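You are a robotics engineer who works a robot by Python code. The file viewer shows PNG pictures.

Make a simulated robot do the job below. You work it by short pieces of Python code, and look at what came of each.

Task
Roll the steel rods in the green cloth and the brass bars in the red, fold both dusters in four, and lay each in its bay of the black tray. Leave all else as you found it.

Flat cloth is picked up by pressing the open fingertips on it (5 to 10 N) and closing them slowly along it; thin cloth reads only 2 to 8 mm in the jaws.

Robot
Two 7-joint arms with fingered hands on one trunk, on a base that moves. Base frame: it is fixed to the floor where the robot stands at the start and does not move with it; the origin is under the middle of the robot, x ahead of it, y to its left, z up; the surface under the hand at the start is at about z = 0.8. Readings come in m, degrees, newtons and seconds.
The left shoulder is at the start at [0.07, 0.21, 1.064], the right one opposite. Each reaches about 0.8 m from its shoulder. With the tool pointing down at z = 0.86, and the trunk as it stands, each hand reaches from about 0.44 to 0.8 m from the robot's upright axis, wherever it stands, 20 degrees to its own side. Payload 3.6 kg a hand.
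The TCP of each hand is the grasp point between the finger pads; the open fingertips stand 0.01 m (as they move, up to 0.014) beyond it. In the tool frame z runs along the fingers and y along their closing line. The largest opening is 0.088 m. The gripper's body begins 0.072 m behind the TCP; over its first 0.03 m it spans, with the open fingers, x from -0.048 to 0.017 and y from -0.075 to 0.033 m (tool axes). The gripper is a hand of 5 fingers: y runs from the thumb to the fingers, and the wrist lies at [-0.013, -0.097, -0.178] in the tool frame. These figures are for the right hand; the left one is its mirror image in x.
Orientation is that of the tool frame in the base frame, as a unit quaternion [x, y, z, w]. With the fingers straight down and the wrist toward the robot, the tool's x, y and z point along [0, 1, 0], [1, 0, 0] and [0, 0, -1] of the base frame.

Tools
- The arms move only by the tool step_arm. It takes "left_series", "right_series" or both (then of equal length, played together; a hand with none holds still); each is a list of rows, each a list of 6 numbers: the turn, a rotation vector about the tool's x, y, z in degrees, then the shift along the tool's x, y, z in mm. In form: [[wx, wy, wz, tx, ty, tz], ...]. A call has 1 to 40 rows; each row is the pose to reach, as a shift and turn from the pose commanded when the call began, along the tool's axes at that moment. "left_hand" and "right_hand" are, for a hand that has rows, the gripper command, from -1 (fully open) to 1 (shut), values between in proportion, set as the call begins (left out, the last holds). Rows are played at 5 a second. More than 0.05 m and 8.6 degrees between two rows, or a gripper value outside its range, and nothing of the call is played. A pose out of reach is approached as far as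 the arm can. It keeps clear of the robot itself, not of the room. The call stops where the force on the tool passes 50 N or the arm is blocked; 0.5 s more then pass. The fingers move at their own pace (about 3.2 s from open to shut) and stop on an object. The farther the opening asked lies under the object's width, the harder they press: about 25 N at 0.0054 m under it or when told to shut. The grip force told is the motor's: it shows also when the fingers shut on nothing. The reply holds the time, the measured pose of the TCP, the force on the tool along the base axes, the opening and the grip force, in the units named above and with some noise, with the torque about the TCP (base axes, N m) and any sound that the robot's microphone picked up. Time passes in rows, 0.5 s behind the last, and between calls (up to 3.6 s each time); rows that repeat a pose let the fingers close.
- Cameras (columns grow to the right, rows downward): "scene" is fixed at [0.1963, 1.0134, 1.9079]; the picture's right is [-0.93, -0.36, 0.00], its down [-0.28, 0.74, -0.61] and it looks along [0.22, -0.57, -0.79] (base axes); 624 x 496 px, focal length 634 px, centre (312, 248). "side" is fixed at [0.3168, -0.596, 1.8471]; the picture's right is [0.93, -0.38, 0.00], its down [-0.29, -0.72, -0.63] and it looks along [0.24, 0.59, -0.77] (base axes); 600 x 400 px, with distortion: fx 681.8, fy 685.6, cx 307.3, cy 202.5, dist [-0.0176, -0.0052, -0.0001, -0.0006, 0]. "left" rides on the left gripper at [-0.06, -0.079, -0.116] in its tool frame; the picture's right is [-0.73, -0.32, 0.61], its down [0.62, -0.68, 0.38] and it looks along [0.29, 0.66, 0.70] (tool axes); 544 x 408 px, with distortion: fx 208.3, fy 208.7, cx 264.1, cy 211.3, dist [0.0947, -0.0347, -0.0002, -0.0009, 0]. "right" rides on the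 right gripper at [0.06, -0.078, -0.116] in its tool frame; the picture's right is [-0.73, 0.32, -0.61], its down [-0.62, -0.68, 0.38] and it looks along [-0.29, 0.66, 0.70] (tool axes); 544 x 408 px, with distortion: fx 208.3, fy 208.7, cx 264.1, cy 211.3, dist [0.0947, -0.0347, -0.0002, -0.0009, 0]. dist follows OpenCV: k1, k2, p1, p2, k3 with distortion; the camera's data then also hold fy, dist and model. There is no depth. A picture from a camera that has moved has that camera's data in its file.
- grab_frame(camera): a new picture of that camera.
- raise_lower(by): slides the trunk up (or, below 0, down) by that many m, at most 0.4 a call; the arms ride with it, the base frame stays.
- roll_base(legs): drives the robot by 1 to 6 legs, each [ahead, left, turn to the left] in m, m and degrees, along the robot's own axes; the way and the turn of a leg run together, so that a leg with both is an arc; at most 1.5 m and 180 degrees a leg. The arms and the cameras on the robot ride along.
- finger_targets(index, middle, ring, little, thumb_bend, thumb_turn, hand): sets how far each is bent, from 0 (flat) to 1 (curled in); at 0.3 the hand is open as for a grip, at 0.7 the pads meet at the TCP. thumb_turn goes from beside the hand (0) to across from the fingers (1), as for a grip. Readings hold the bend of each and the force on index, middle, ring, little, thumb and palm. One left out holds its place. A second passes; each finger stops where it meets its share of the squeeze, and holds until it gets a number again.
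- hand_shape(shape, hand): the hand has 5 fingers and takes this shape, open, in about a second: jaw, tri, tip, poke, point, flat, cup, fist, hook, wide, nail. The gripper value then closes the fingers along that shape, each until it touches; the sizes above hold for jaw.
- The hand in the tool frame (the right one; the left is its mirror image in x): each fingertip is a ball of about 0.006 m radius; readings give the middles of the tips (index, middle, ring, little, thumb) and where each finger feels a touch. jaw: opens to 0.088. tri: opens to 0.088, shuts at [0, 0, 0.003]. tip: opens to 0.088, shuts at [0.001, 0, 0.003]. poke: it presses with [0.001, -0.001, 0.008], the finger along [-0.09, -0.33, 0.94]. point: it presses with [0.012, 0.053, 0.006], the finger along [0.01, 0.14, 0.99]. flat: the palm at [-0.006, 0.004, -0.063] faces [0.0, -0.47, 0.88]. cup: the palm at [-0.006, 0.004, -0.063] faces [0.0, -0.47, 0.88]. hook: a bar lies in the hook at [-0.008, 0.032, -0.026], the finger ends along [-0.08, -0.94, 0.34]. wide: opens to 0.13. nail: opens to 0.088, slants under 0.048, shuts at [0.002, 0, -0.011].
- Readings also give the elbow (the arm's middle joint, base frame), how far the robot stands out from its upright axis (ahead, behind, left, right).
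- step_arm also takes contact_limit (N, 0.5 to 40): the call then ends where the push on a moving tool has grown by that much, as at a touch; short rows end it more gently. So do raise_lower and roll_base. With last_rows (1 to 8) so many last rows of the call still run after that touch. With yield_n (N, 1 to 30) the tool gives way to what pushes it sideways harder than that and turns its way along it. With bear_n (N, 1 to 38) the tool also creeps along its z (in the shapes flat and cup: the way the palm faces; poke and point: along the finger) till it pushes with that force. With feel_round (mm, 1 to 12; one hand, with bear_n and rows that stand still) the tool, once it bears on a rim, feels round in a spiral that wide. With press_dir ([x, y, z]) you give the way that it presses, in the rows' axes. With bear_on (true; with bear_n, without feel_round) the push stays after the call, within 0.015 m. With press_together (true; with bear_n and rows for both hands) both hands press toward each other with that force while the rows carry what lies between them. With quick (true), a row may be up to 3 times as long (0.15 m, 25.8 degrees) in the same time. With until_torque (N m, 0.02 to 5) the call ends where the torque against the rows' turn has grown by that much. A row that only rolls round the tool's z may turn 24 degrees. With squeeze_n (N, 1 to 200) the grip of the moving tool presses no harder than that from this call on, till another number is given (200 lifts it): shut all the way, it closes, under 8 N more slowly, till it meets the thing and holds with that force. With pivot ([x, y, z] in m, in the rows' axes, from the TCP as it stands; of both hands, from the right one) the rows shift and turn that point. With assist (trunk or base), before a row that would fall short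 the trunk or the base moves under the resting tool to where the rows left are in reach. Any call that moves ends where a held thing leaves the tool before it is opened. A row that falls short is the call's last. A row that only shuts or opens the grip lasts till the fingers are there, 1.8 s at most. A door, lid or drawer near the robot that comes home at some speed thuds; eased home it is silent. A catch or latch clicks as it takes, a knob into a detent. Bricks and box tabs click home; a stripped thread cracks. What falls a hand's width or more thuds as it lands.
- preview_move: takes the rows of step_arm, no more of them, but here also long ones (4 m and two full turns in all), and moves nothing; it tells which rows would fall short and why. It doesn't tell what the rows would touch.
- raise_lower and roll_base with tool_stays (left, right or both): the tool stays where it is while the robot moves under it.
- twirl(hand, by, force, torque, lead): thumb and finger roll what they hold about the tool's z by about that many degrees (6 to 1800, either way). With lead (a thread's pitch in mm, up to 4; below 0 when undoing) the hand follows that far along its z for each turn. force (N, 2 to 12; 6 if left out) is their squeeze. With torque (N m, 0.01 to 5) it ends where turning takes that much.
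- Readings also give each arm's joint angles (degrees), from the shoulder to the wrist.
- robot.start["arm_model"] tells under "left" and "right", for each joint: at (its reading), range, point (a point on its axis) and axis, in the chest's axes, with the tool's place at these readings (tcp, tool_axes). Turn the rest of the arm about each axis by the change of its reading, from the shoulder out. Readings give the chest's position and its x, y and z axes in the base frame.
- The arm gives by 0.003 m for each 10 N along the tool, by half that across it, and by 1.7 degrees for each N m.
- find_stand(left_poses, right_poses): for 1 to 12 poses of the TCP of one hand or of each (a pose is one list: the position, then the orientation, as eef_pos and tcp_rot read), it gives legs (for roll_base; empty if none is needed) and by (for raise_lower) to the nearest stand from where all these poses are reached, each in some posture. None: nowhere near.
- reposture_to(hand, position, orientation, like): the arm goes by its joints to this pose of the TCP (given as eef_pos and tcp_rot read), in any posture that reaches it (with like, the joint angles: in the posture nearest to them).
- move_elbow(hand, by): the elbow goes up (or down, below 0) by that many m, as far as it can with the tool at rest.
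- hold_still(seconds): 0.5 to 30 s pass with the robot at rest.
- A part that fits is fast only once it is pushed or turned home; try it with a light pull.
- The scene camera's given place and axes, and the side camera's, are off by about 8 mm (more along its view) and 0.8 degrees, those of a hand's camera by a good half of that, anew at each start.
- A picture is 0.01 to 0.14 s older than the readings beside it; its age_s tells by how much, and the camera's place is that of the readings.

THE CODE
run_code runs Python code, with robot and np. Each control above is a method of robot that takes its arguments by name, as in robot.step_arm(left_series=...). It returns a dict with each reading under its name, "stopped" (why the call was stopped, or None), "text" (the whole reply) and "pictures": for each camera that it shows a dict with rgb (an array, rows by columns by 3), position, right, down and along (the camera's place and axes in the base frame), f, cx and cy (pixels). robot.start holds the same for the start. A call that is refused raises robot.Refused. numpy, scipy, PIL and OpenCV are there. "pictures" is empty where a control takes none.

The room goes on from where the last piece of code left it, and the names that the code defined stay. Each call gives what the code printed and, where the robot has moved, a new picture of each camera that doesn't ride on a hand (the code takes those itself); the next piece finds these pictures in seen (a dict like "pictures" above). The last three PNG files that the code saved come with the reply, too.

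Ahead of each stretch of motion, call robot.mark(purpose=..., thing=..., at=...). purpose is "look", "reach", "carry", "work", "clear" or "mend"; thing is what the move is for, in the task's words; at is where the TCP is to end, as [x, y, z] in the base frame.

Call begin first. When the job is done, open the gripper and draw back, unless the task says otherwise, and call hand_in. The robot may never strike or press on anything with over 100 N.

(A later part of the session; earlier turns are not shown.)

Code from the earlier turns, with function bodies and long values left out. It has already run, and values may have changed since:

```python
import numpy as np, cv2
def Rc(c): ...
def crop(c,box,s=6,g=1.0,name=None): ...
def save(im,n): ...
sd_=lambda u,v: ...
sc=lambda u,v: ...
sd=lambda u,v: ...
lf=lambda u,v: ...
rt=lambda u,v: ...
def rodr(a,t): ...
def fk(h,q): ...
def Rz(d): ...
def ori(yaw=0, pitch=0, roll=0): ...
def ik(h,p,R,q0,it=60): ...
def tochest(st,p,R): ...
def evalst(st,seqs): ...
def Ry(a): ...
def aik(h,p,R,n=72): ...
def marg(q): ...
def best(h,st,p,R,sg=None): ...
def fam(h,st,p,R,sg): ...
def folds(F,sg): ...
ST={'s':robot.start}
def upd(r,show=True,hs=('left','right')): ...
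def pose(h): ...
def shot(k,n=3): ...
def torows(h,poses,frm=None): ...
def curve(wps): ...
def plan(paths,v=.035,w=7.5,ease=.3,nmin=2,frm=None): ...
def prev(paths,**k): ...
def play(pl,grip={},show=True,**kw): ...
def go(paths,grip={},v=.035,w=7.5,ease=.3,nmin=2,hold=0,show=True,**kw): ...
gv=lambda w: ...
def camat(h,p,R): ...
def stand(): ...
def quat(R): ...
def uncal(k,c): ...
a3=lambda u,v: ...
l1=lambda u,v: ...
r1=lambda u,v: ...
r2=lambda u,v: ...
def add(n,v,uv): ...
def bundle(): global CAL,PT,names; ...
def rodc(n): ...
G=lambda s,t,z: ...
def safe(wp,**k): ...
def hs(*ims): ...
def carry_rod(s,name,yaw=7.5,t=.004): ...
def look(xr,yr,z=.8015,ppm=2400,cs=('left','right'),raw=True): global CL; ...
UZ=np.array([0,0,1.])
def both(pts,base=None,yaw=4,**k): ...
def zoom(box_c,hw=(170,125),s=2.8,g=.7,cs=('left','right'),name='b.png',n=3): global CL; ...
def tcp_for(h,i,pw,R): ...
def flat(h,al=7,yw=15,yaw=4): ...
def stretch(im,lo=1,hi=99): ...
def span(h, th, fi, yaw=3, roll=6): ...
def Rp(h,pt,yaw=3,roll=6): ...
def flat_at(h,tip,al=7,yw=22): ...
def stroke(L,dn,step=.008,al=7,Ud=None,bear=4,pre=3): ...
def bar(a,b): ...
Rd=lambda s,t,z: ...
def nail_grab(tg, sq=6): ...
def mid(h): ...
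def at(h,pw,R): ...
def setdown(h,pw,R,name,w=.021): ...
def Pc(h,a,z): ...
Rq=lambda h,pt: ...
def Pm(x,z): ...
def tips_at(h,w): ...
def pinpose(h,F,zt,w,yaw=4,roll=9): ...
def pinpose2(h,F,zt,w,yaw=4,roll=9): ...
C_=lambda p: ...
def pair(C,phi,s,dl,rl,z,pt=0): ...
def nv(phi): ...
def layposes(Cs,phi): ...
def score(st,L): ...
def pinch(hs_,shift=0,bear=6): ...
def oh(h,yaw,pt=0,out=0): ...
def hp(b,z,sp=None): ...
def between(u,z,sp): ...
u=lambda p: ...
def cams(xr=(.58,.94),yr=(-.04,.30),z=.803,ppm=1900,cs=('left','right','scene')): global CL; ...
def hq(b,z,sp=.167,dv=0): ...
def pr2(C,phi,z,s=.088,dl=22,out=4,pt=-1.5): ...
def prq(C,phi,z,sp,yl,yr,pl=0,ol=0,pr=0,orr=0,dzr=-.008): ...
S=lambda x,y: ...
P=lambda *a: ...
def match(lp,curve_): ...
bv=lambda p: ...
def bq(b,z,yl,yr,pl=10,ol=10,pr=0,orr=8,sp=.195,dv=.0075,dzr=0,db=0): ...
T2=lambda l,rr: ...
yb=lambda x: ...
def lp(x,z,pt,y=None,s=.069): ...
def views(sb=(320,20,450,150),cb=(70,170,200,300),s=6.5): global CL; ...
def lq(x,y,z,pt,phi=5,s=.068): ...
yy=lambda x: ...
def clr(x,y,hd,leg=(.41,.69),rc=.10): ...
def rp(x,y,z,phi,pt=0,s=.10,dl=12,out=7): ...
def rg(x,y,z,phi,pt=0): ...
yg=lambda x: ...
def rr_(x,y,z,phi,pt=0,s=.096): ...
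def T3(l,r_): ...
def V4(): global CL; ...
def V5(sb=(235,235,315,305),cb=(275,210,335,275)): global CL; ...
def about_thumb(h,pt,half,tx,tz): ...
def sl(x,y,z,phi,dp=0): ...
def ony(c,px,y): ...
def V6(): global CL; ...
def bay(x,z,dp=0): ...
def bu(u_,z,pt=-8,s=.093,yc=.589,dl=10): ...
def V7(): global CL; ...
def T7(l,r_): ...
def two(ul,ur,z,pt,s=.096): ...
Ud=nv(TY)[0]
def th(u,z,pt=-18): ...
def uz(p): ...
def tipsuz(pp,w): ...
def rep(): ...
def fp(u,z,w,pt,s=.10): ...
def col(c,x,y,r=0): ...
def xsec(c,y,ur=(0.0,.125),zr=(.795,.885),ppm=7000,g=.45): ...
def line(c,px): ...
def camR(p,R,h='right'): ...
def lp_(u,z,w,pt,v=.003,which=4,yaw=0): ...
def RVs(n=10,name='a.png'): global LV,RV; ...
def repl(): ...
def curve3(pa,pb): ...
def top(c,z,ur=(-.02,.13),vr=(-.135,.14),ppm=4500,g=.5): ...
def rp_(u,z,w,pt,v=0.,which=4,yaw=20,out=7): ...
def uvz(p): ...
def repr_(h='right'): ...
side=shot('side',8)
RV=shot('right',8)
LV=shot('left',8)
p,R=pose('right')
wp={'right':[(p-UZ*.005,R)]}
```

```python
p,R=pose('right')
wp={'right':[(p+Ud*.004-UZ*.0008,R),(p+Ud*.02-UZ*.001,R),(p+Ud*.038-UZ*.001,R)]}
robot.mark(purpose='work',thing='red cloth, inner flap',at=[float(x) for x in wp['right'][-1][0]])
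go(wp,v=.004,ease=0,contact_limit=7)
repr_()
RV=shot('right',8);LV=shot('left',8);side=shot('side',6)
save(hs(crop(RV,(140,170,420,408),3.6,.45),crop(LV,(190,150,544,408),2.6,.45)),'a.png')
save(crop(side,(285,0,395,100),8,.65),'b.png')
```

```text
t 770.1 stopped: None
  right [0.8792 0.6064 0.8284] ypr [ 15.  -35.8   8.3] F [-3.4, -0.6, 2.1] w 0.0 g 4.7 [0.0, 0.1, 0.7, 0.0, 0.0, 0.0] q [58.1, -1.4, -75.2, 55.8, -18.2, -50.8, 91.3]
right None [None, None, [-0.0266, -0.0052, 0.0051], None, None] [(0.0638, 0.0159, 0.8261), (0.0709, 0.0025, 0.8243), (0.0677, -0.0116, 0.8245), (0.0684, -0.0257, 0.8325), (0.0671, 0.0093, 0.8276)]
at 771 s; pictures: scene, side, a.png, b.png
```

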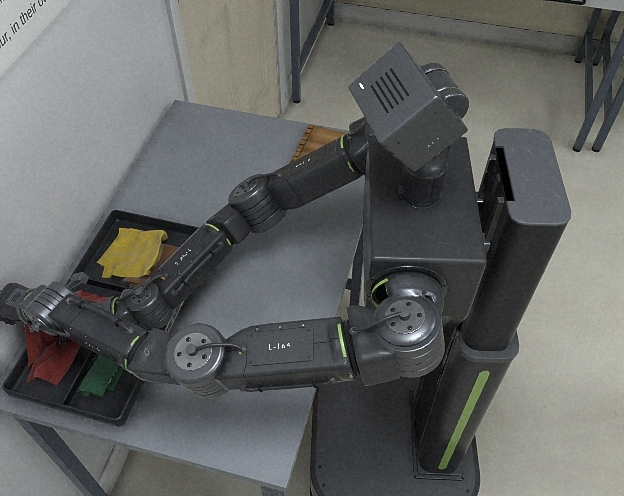

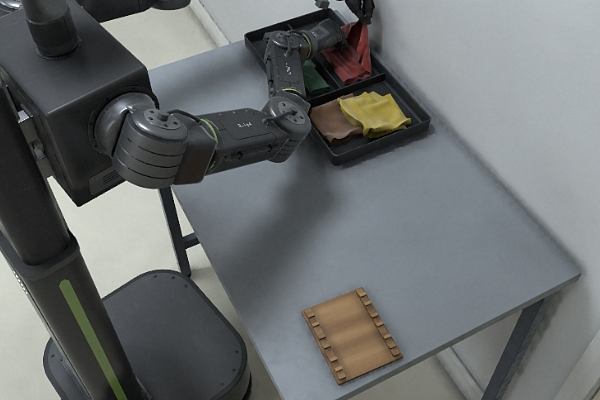

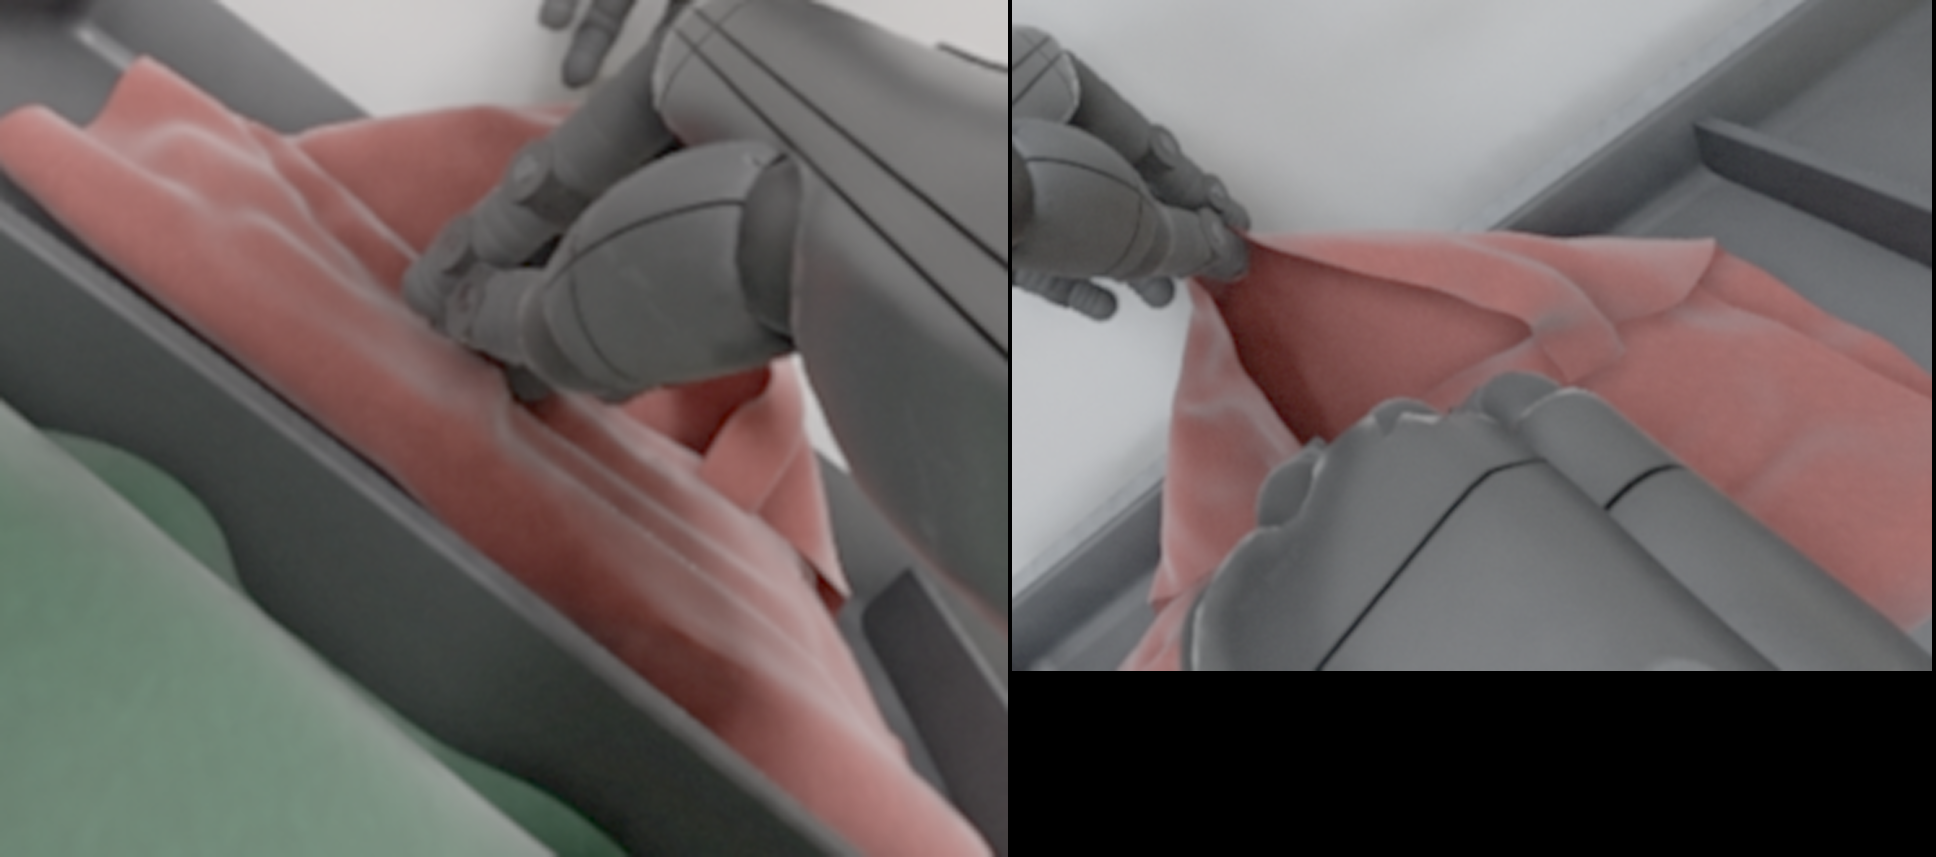

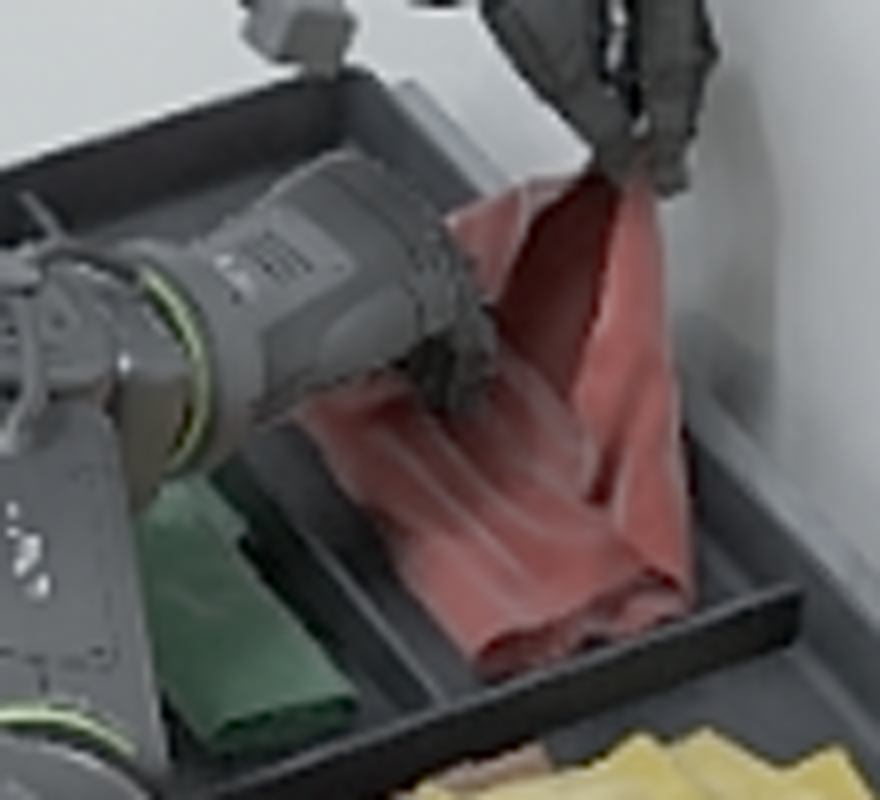

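```python
save(np.vstack([top(LV,.822,ur=(.02,.16)),top(RV,.815,ur=(-.01,.13))]),'a.png')
scene=shot('scene',8)
save(np.vstack([top(side,.815,g=.65),top(scene,.815,g=.65)]),'b.png')
print(uvz(RV['position']),uvz(LV['position']))
```

```text
(-0.0793, 0.0326, 0.8823) (0.0086, -0.037, 0.9773)
at 773 s; pictures: a.png, b.png
```

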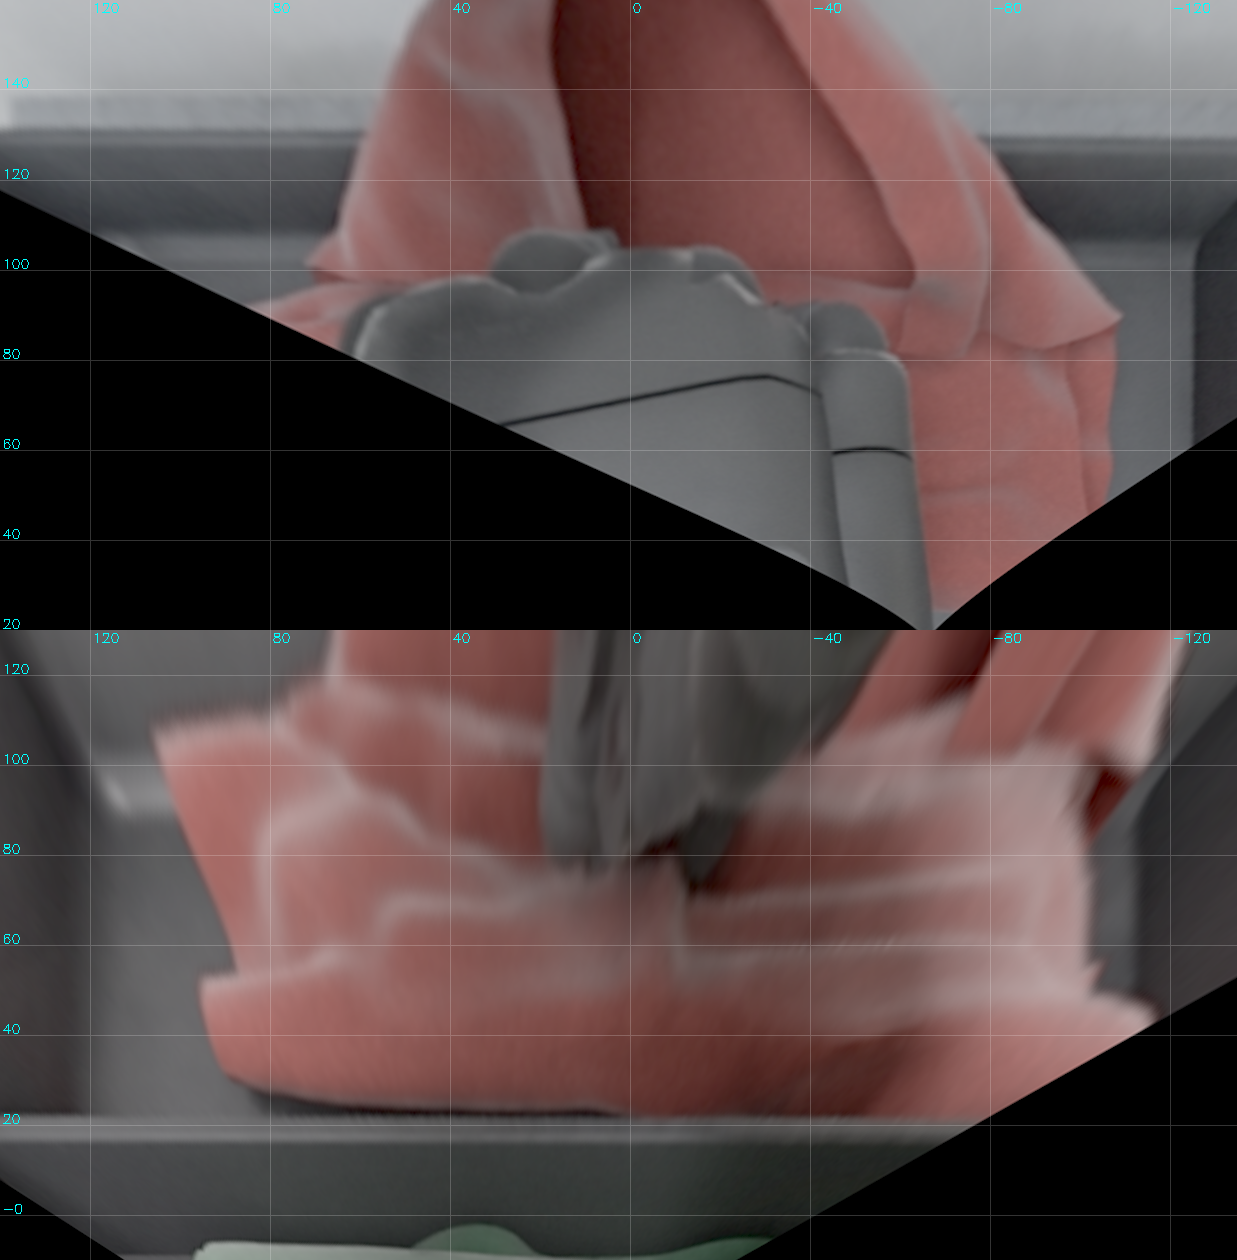

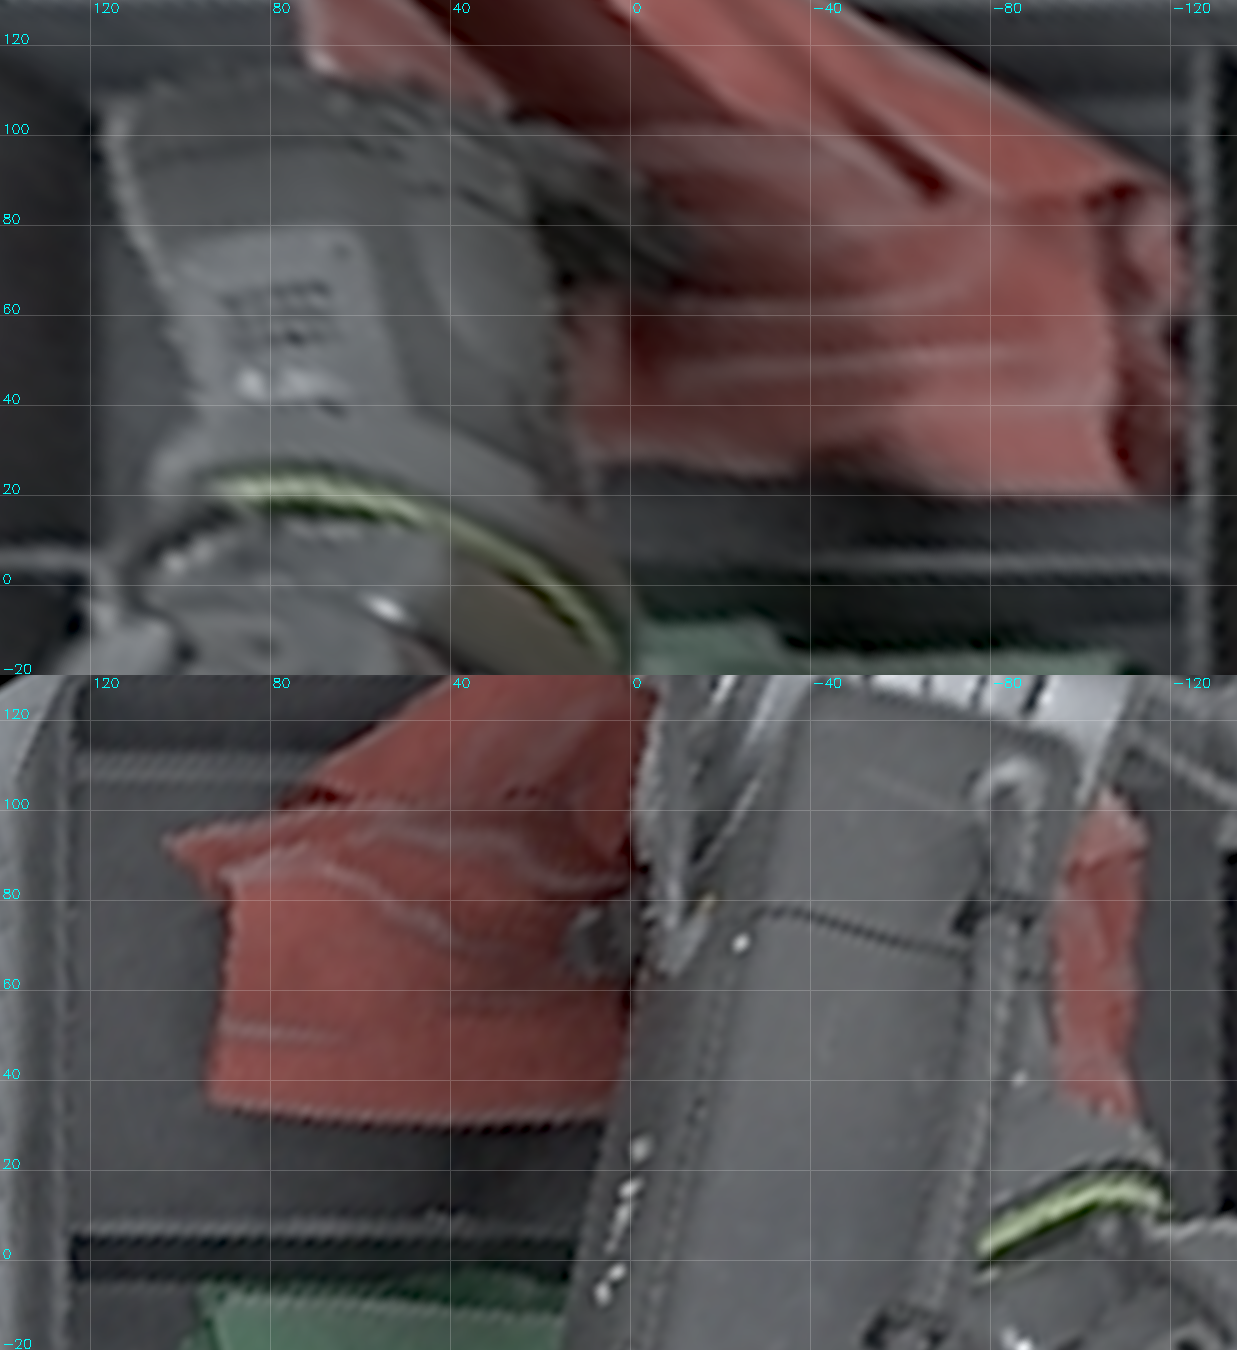

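```python
p,R=pose('right')
wp={'right':[(p+UZ*.012-Ud*.002,R),rp_(.045,.856,0,-34,v=-.035,yaw=26),rp_(.038,.866,0,-29,v=-.11,yaw=40,out=4),rp_(.075,.870,0,-23,v=-.16,yaw=53,out=0,which=None)]}
if safe(wp,v=.022):
    robot.mark(purpose='clear',thing='red cloth, inner flap',at=[float(x) for x in wp['right'][-1][0]])
    go(wp,v=.022)
    RV=shot('right',8);LV=shot('left',8)
    save(hs(crop(RV,(85,55,275,275),4.3,.45),crop(LV,(190,190,480,408),3.6,.45)),'a.png')
    save(np.vstack([top(LV,.818),top(RV,.818)]),'b.png')
```

```text
t 779.3 stopped: None
  right [0.9054 0.4369 0.8672] ypr [ 53.1 -23.2   0.2] F [-0.8, -0.1, -0.6] w 0.0 g 3.0 [0.0, 0.1, 0.0, 0.0, 0.0, 0.0] q [84.8, 36.0, -104.7, 79.8, 54.3, -14.1, 38.4]
at 779 s; pictures: scene, side, a.png, b.png
```

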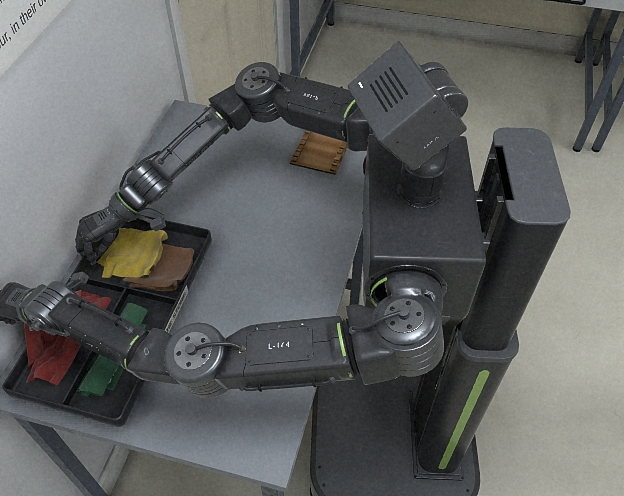

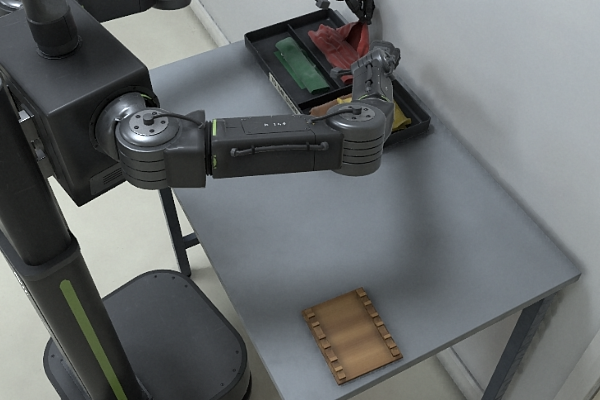

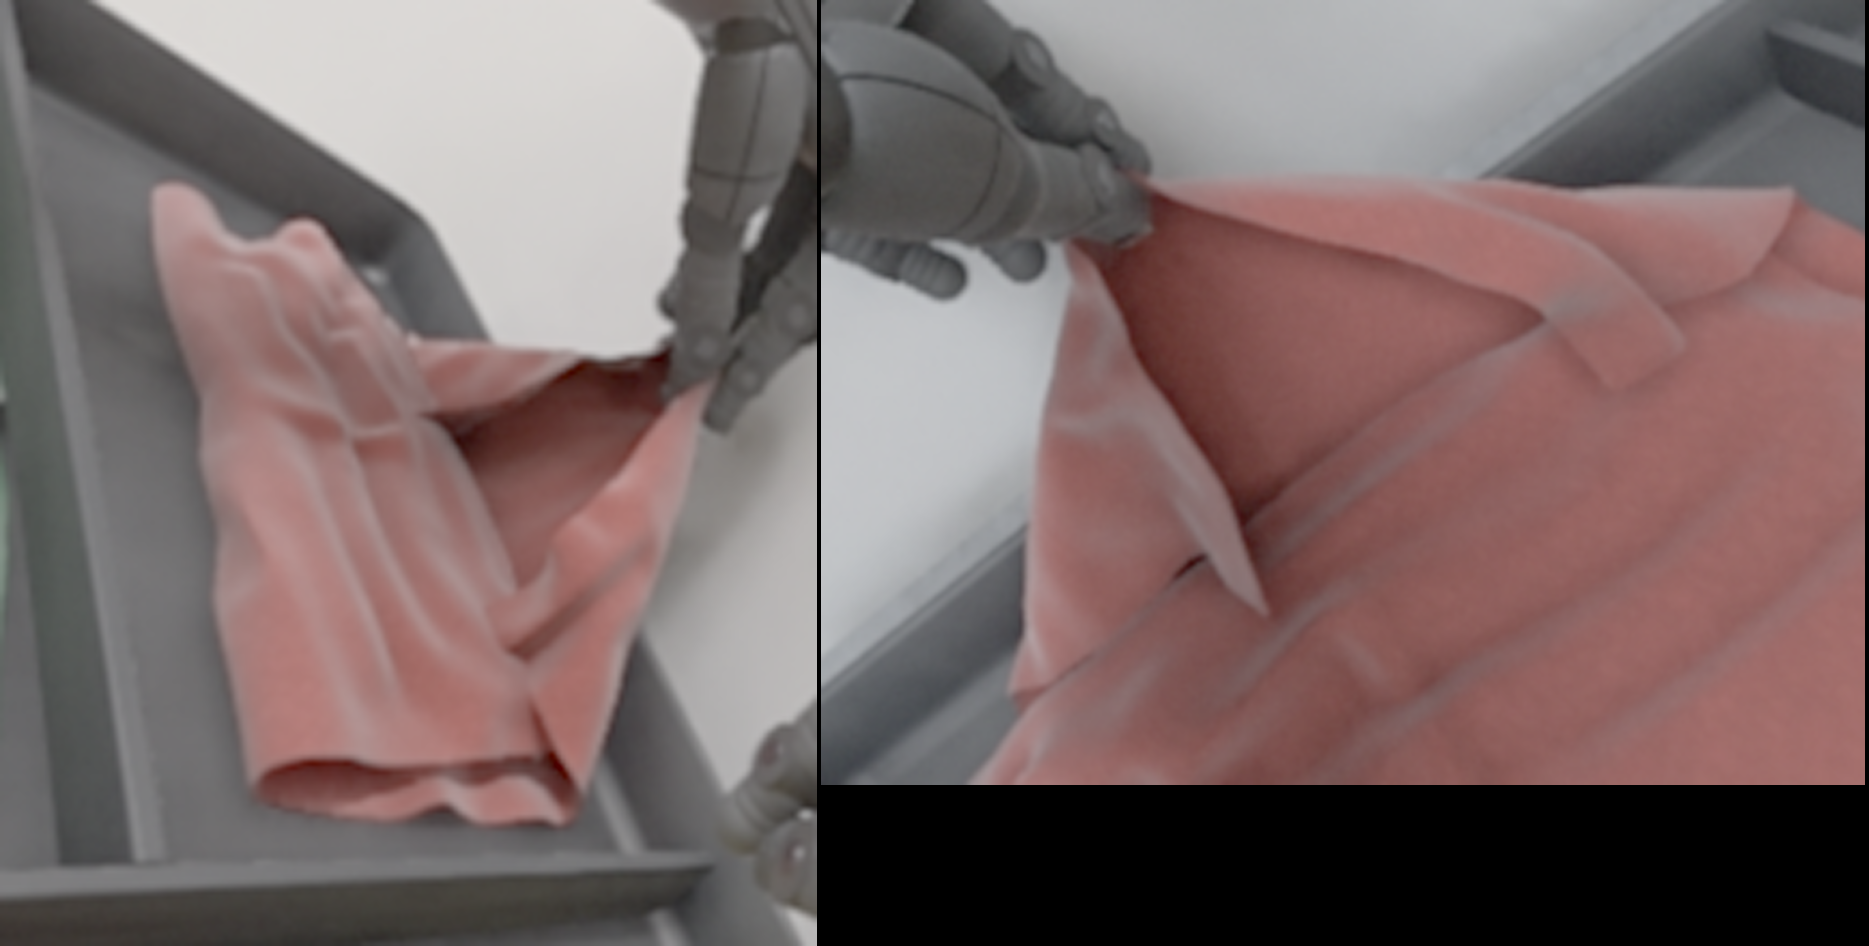

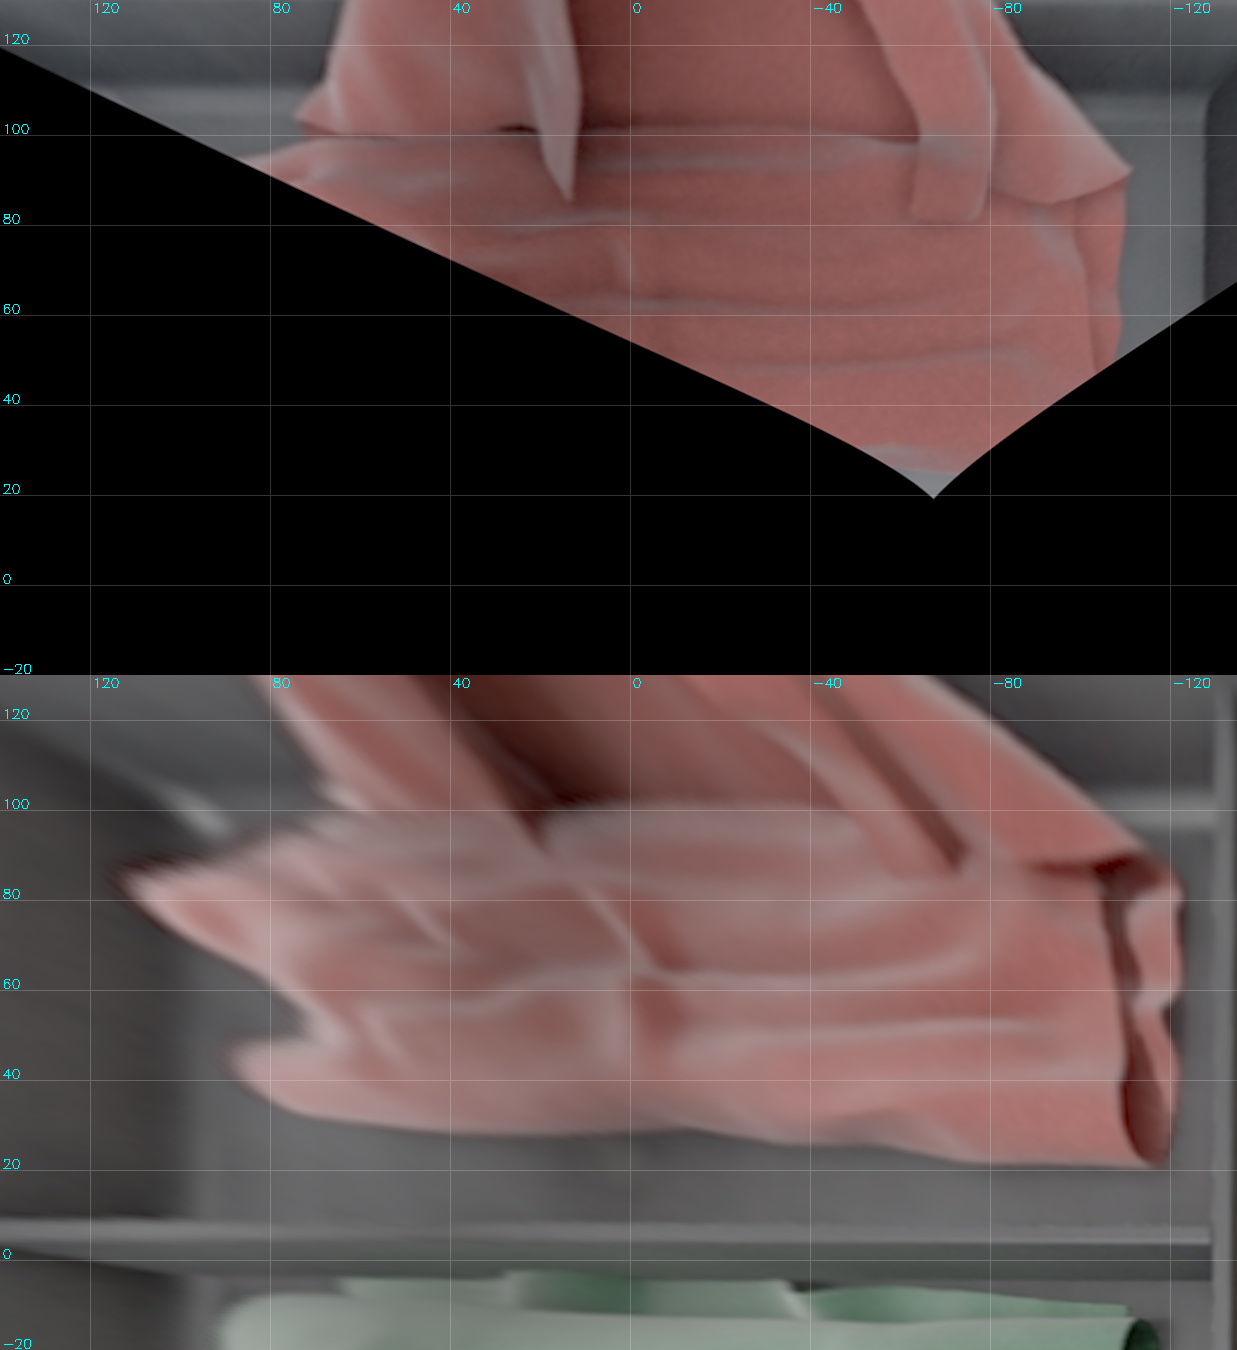

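```python
wp={'left':[lp_(.124,.893,0,-18,v=-.008,which=None,yaw=-3),lp_(.106,.907,0,-17,v=-.007,which=None,yaw=-2),lp_(.094,.925,0,-16,v=-.007,which=None,yaw=-1),lp_(.084,.944,0,-16,v=-.007,which=None,yaw=0)]}
if safe(wp,v=.009):
    robot.mark(purpose='work',thing='red cloth with the brass bars',at=[float(x) for x in wp['left'][-1][0]])
    go(wp,v=.009,hold=2,contact_limit=8)
    repl()
    RV=shot('right',8);LV=shot('left',8)
    save(hs(crop(RV,(85,25,275,275),3.8,.45),crop(LV,(170,190,420,408),4,.45)),'a.png')
    save(np.vstack([top(LV,.818),top(RV,.818)]),'b.png')
```

```text
t 783.8 stopped: None
  left [0.8981 0.5902 0.9439] ypr [  2.  -15.8  -7.3] F [0.3, -0.2, -1.3] w 0.0 g 17.6 [0.0, 0.0, 0.0, 0.0, 0.0, 0.1] q [83.7, 24.8, -84.9, 69.8, 57.3, -41.9, 42.3]
[0.21, -0.24, -1.35] None [(0.0857, 0.5833, 0.941), (0.0863, 0.5958, 0.9383), (0.0844, 0.6127, 0.9409), (0.0793, 0.5871, 0.9386)]
at 784 s; pictures: scene, side, a.png, b.png
```

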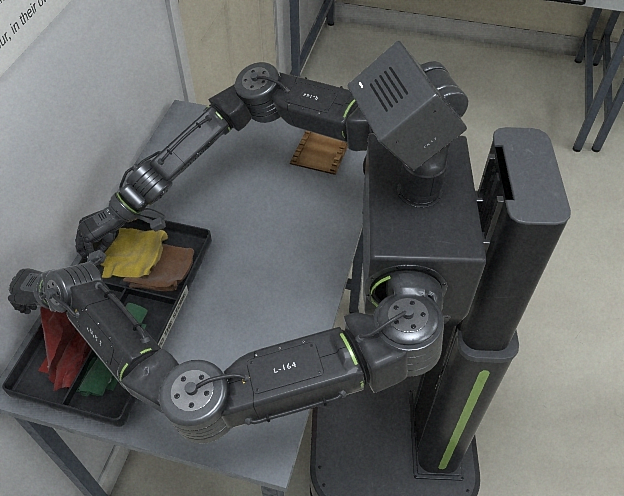

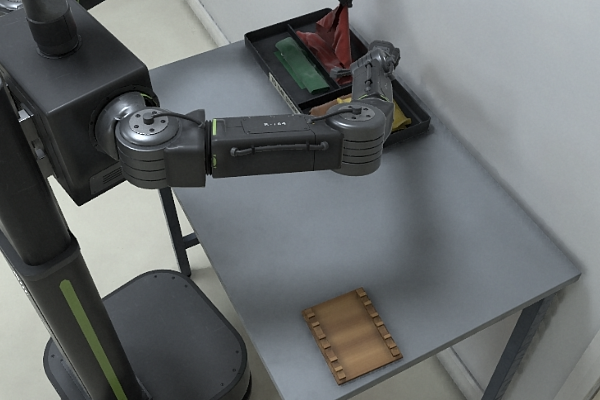

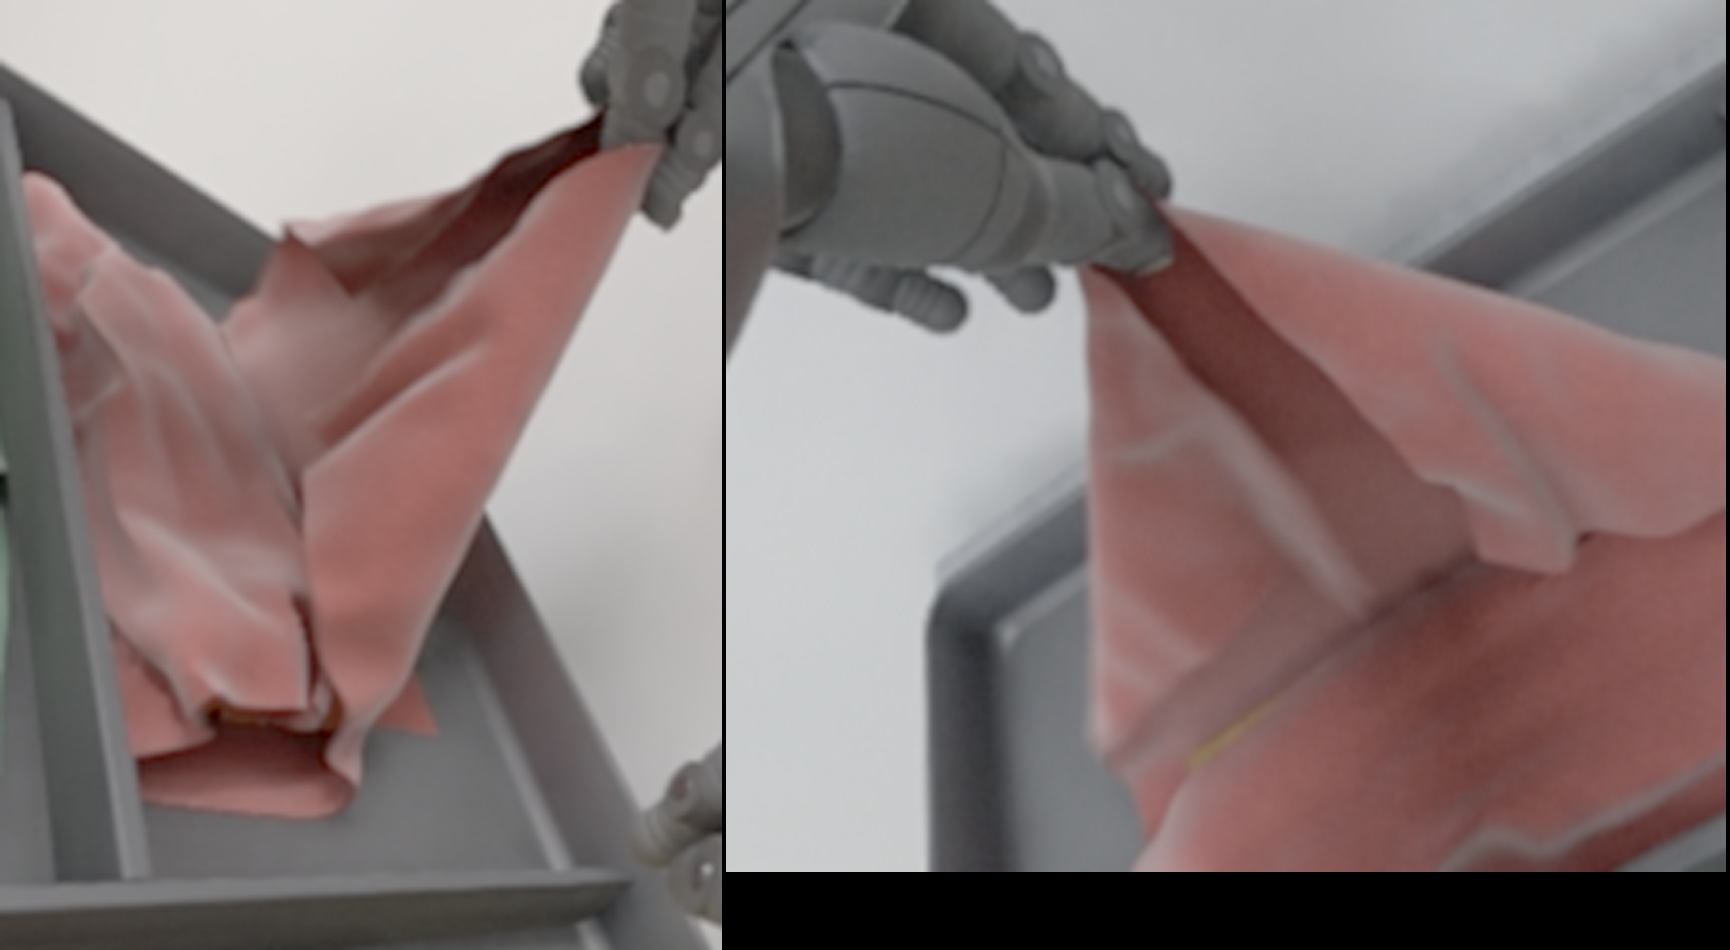

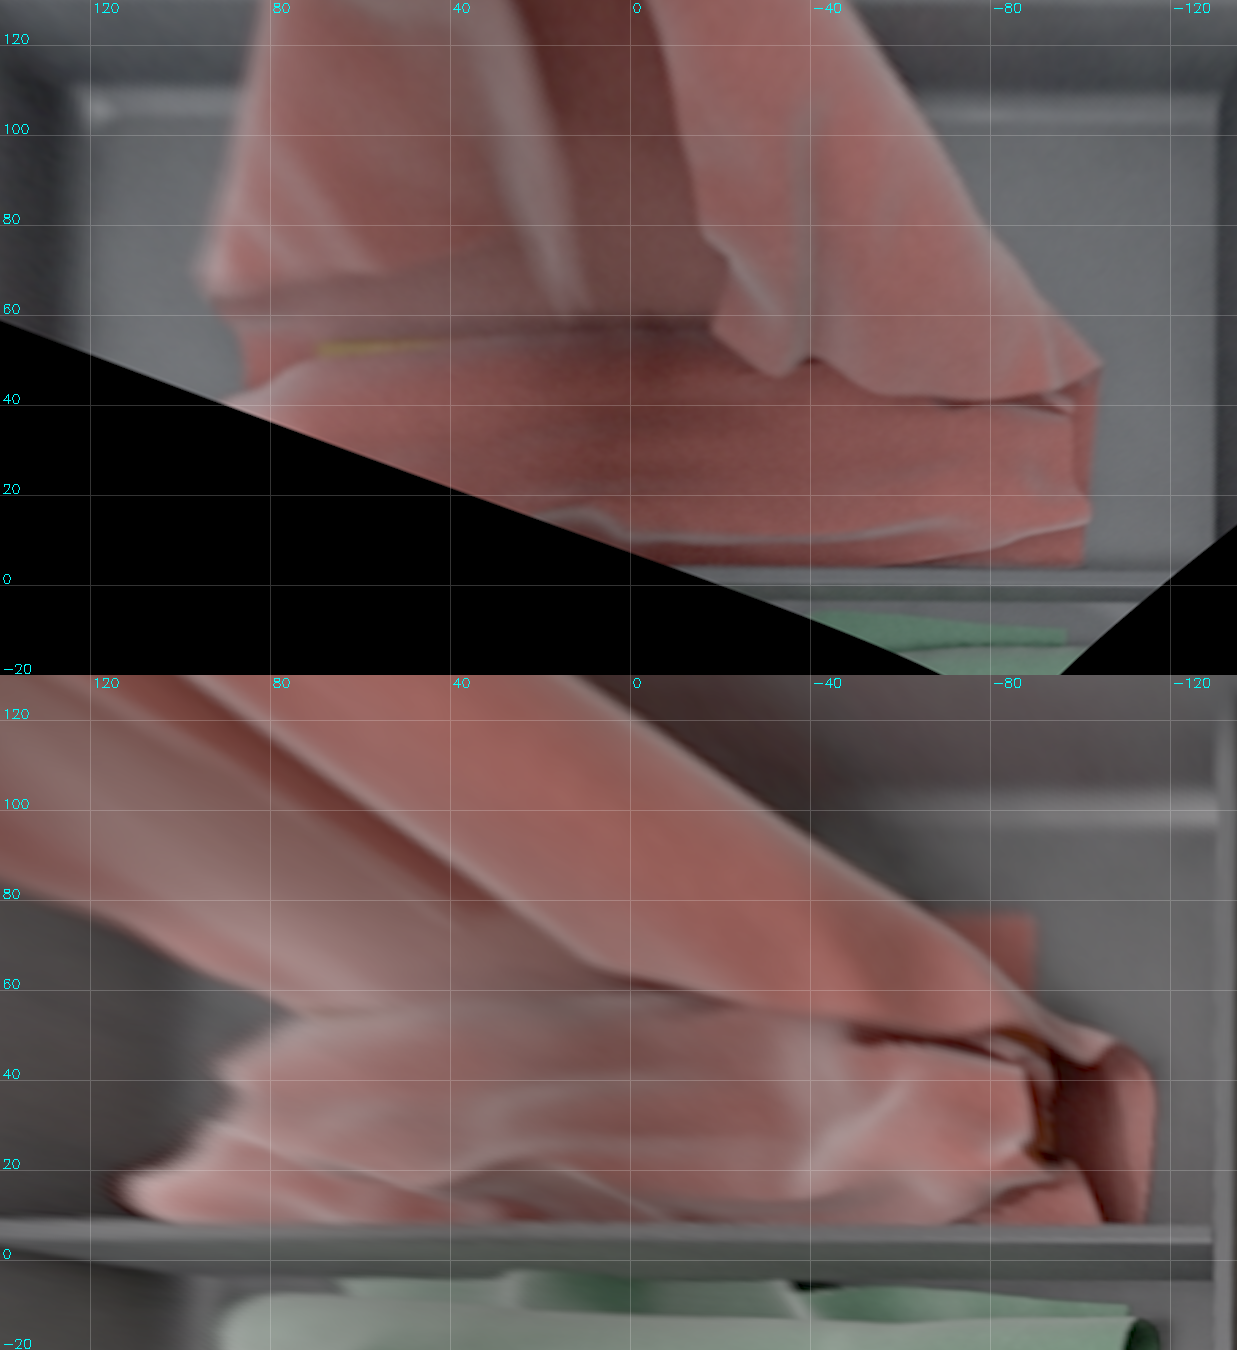

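```python
wp={'left':[lp_(.047,.943,0,-16,v=-.007,which=None),lp_(.009,.935,0,-16,v=-.007,which=None),lp_(-.024,.916,0,-16,v=-.007,which=None)]}
full={'left':wp['left']+[lp_(-.047,.886,0,-16,v=-.007,which=None),lp_(-.056,.854,0,-16,v=-.007,which=None)]}
if safe(full,v=.014):
    robot.mark(purpose='work',thing='red cloth with the brass bars',at=[float(x) for x in full['left'][-1][0]])
    go(wp,v=.014,contact_limit=8)
    repl()
    RV=shot('right',8);LV=shot('left',8);side=shot('side',6)
    save(hs(crop(RV,(0,0,255,275),3.5,.45),crop(LV,(170,120,440,408),3.3,.45)),'a.png')
    save(crop(side,(255,0,385,110),7,.65),'b.png')
```

```text
t 791.5 stopped: None
  left [0.7923 0.5791 0.9155] ypr [  2.  -15.8  -7.3] F [0.8, -0.2, -0.3] w 0.0 g 18.2 [0.1, 0.1, 0.0, 0.0, 0.0, 0.1] q [77.8, 41.0, -84.8, 102.1, 40.3, -49.8, 61.8]
None None [(-0.0207, 0.5722, 0.9126), (-0.02, 0.5847, 0.9099), (-0.022, 0.6016, 0.9125), (-0.027, 0.576, 0.9102)]
at 791 s; pictures: scene, side, a.png, b.png
```

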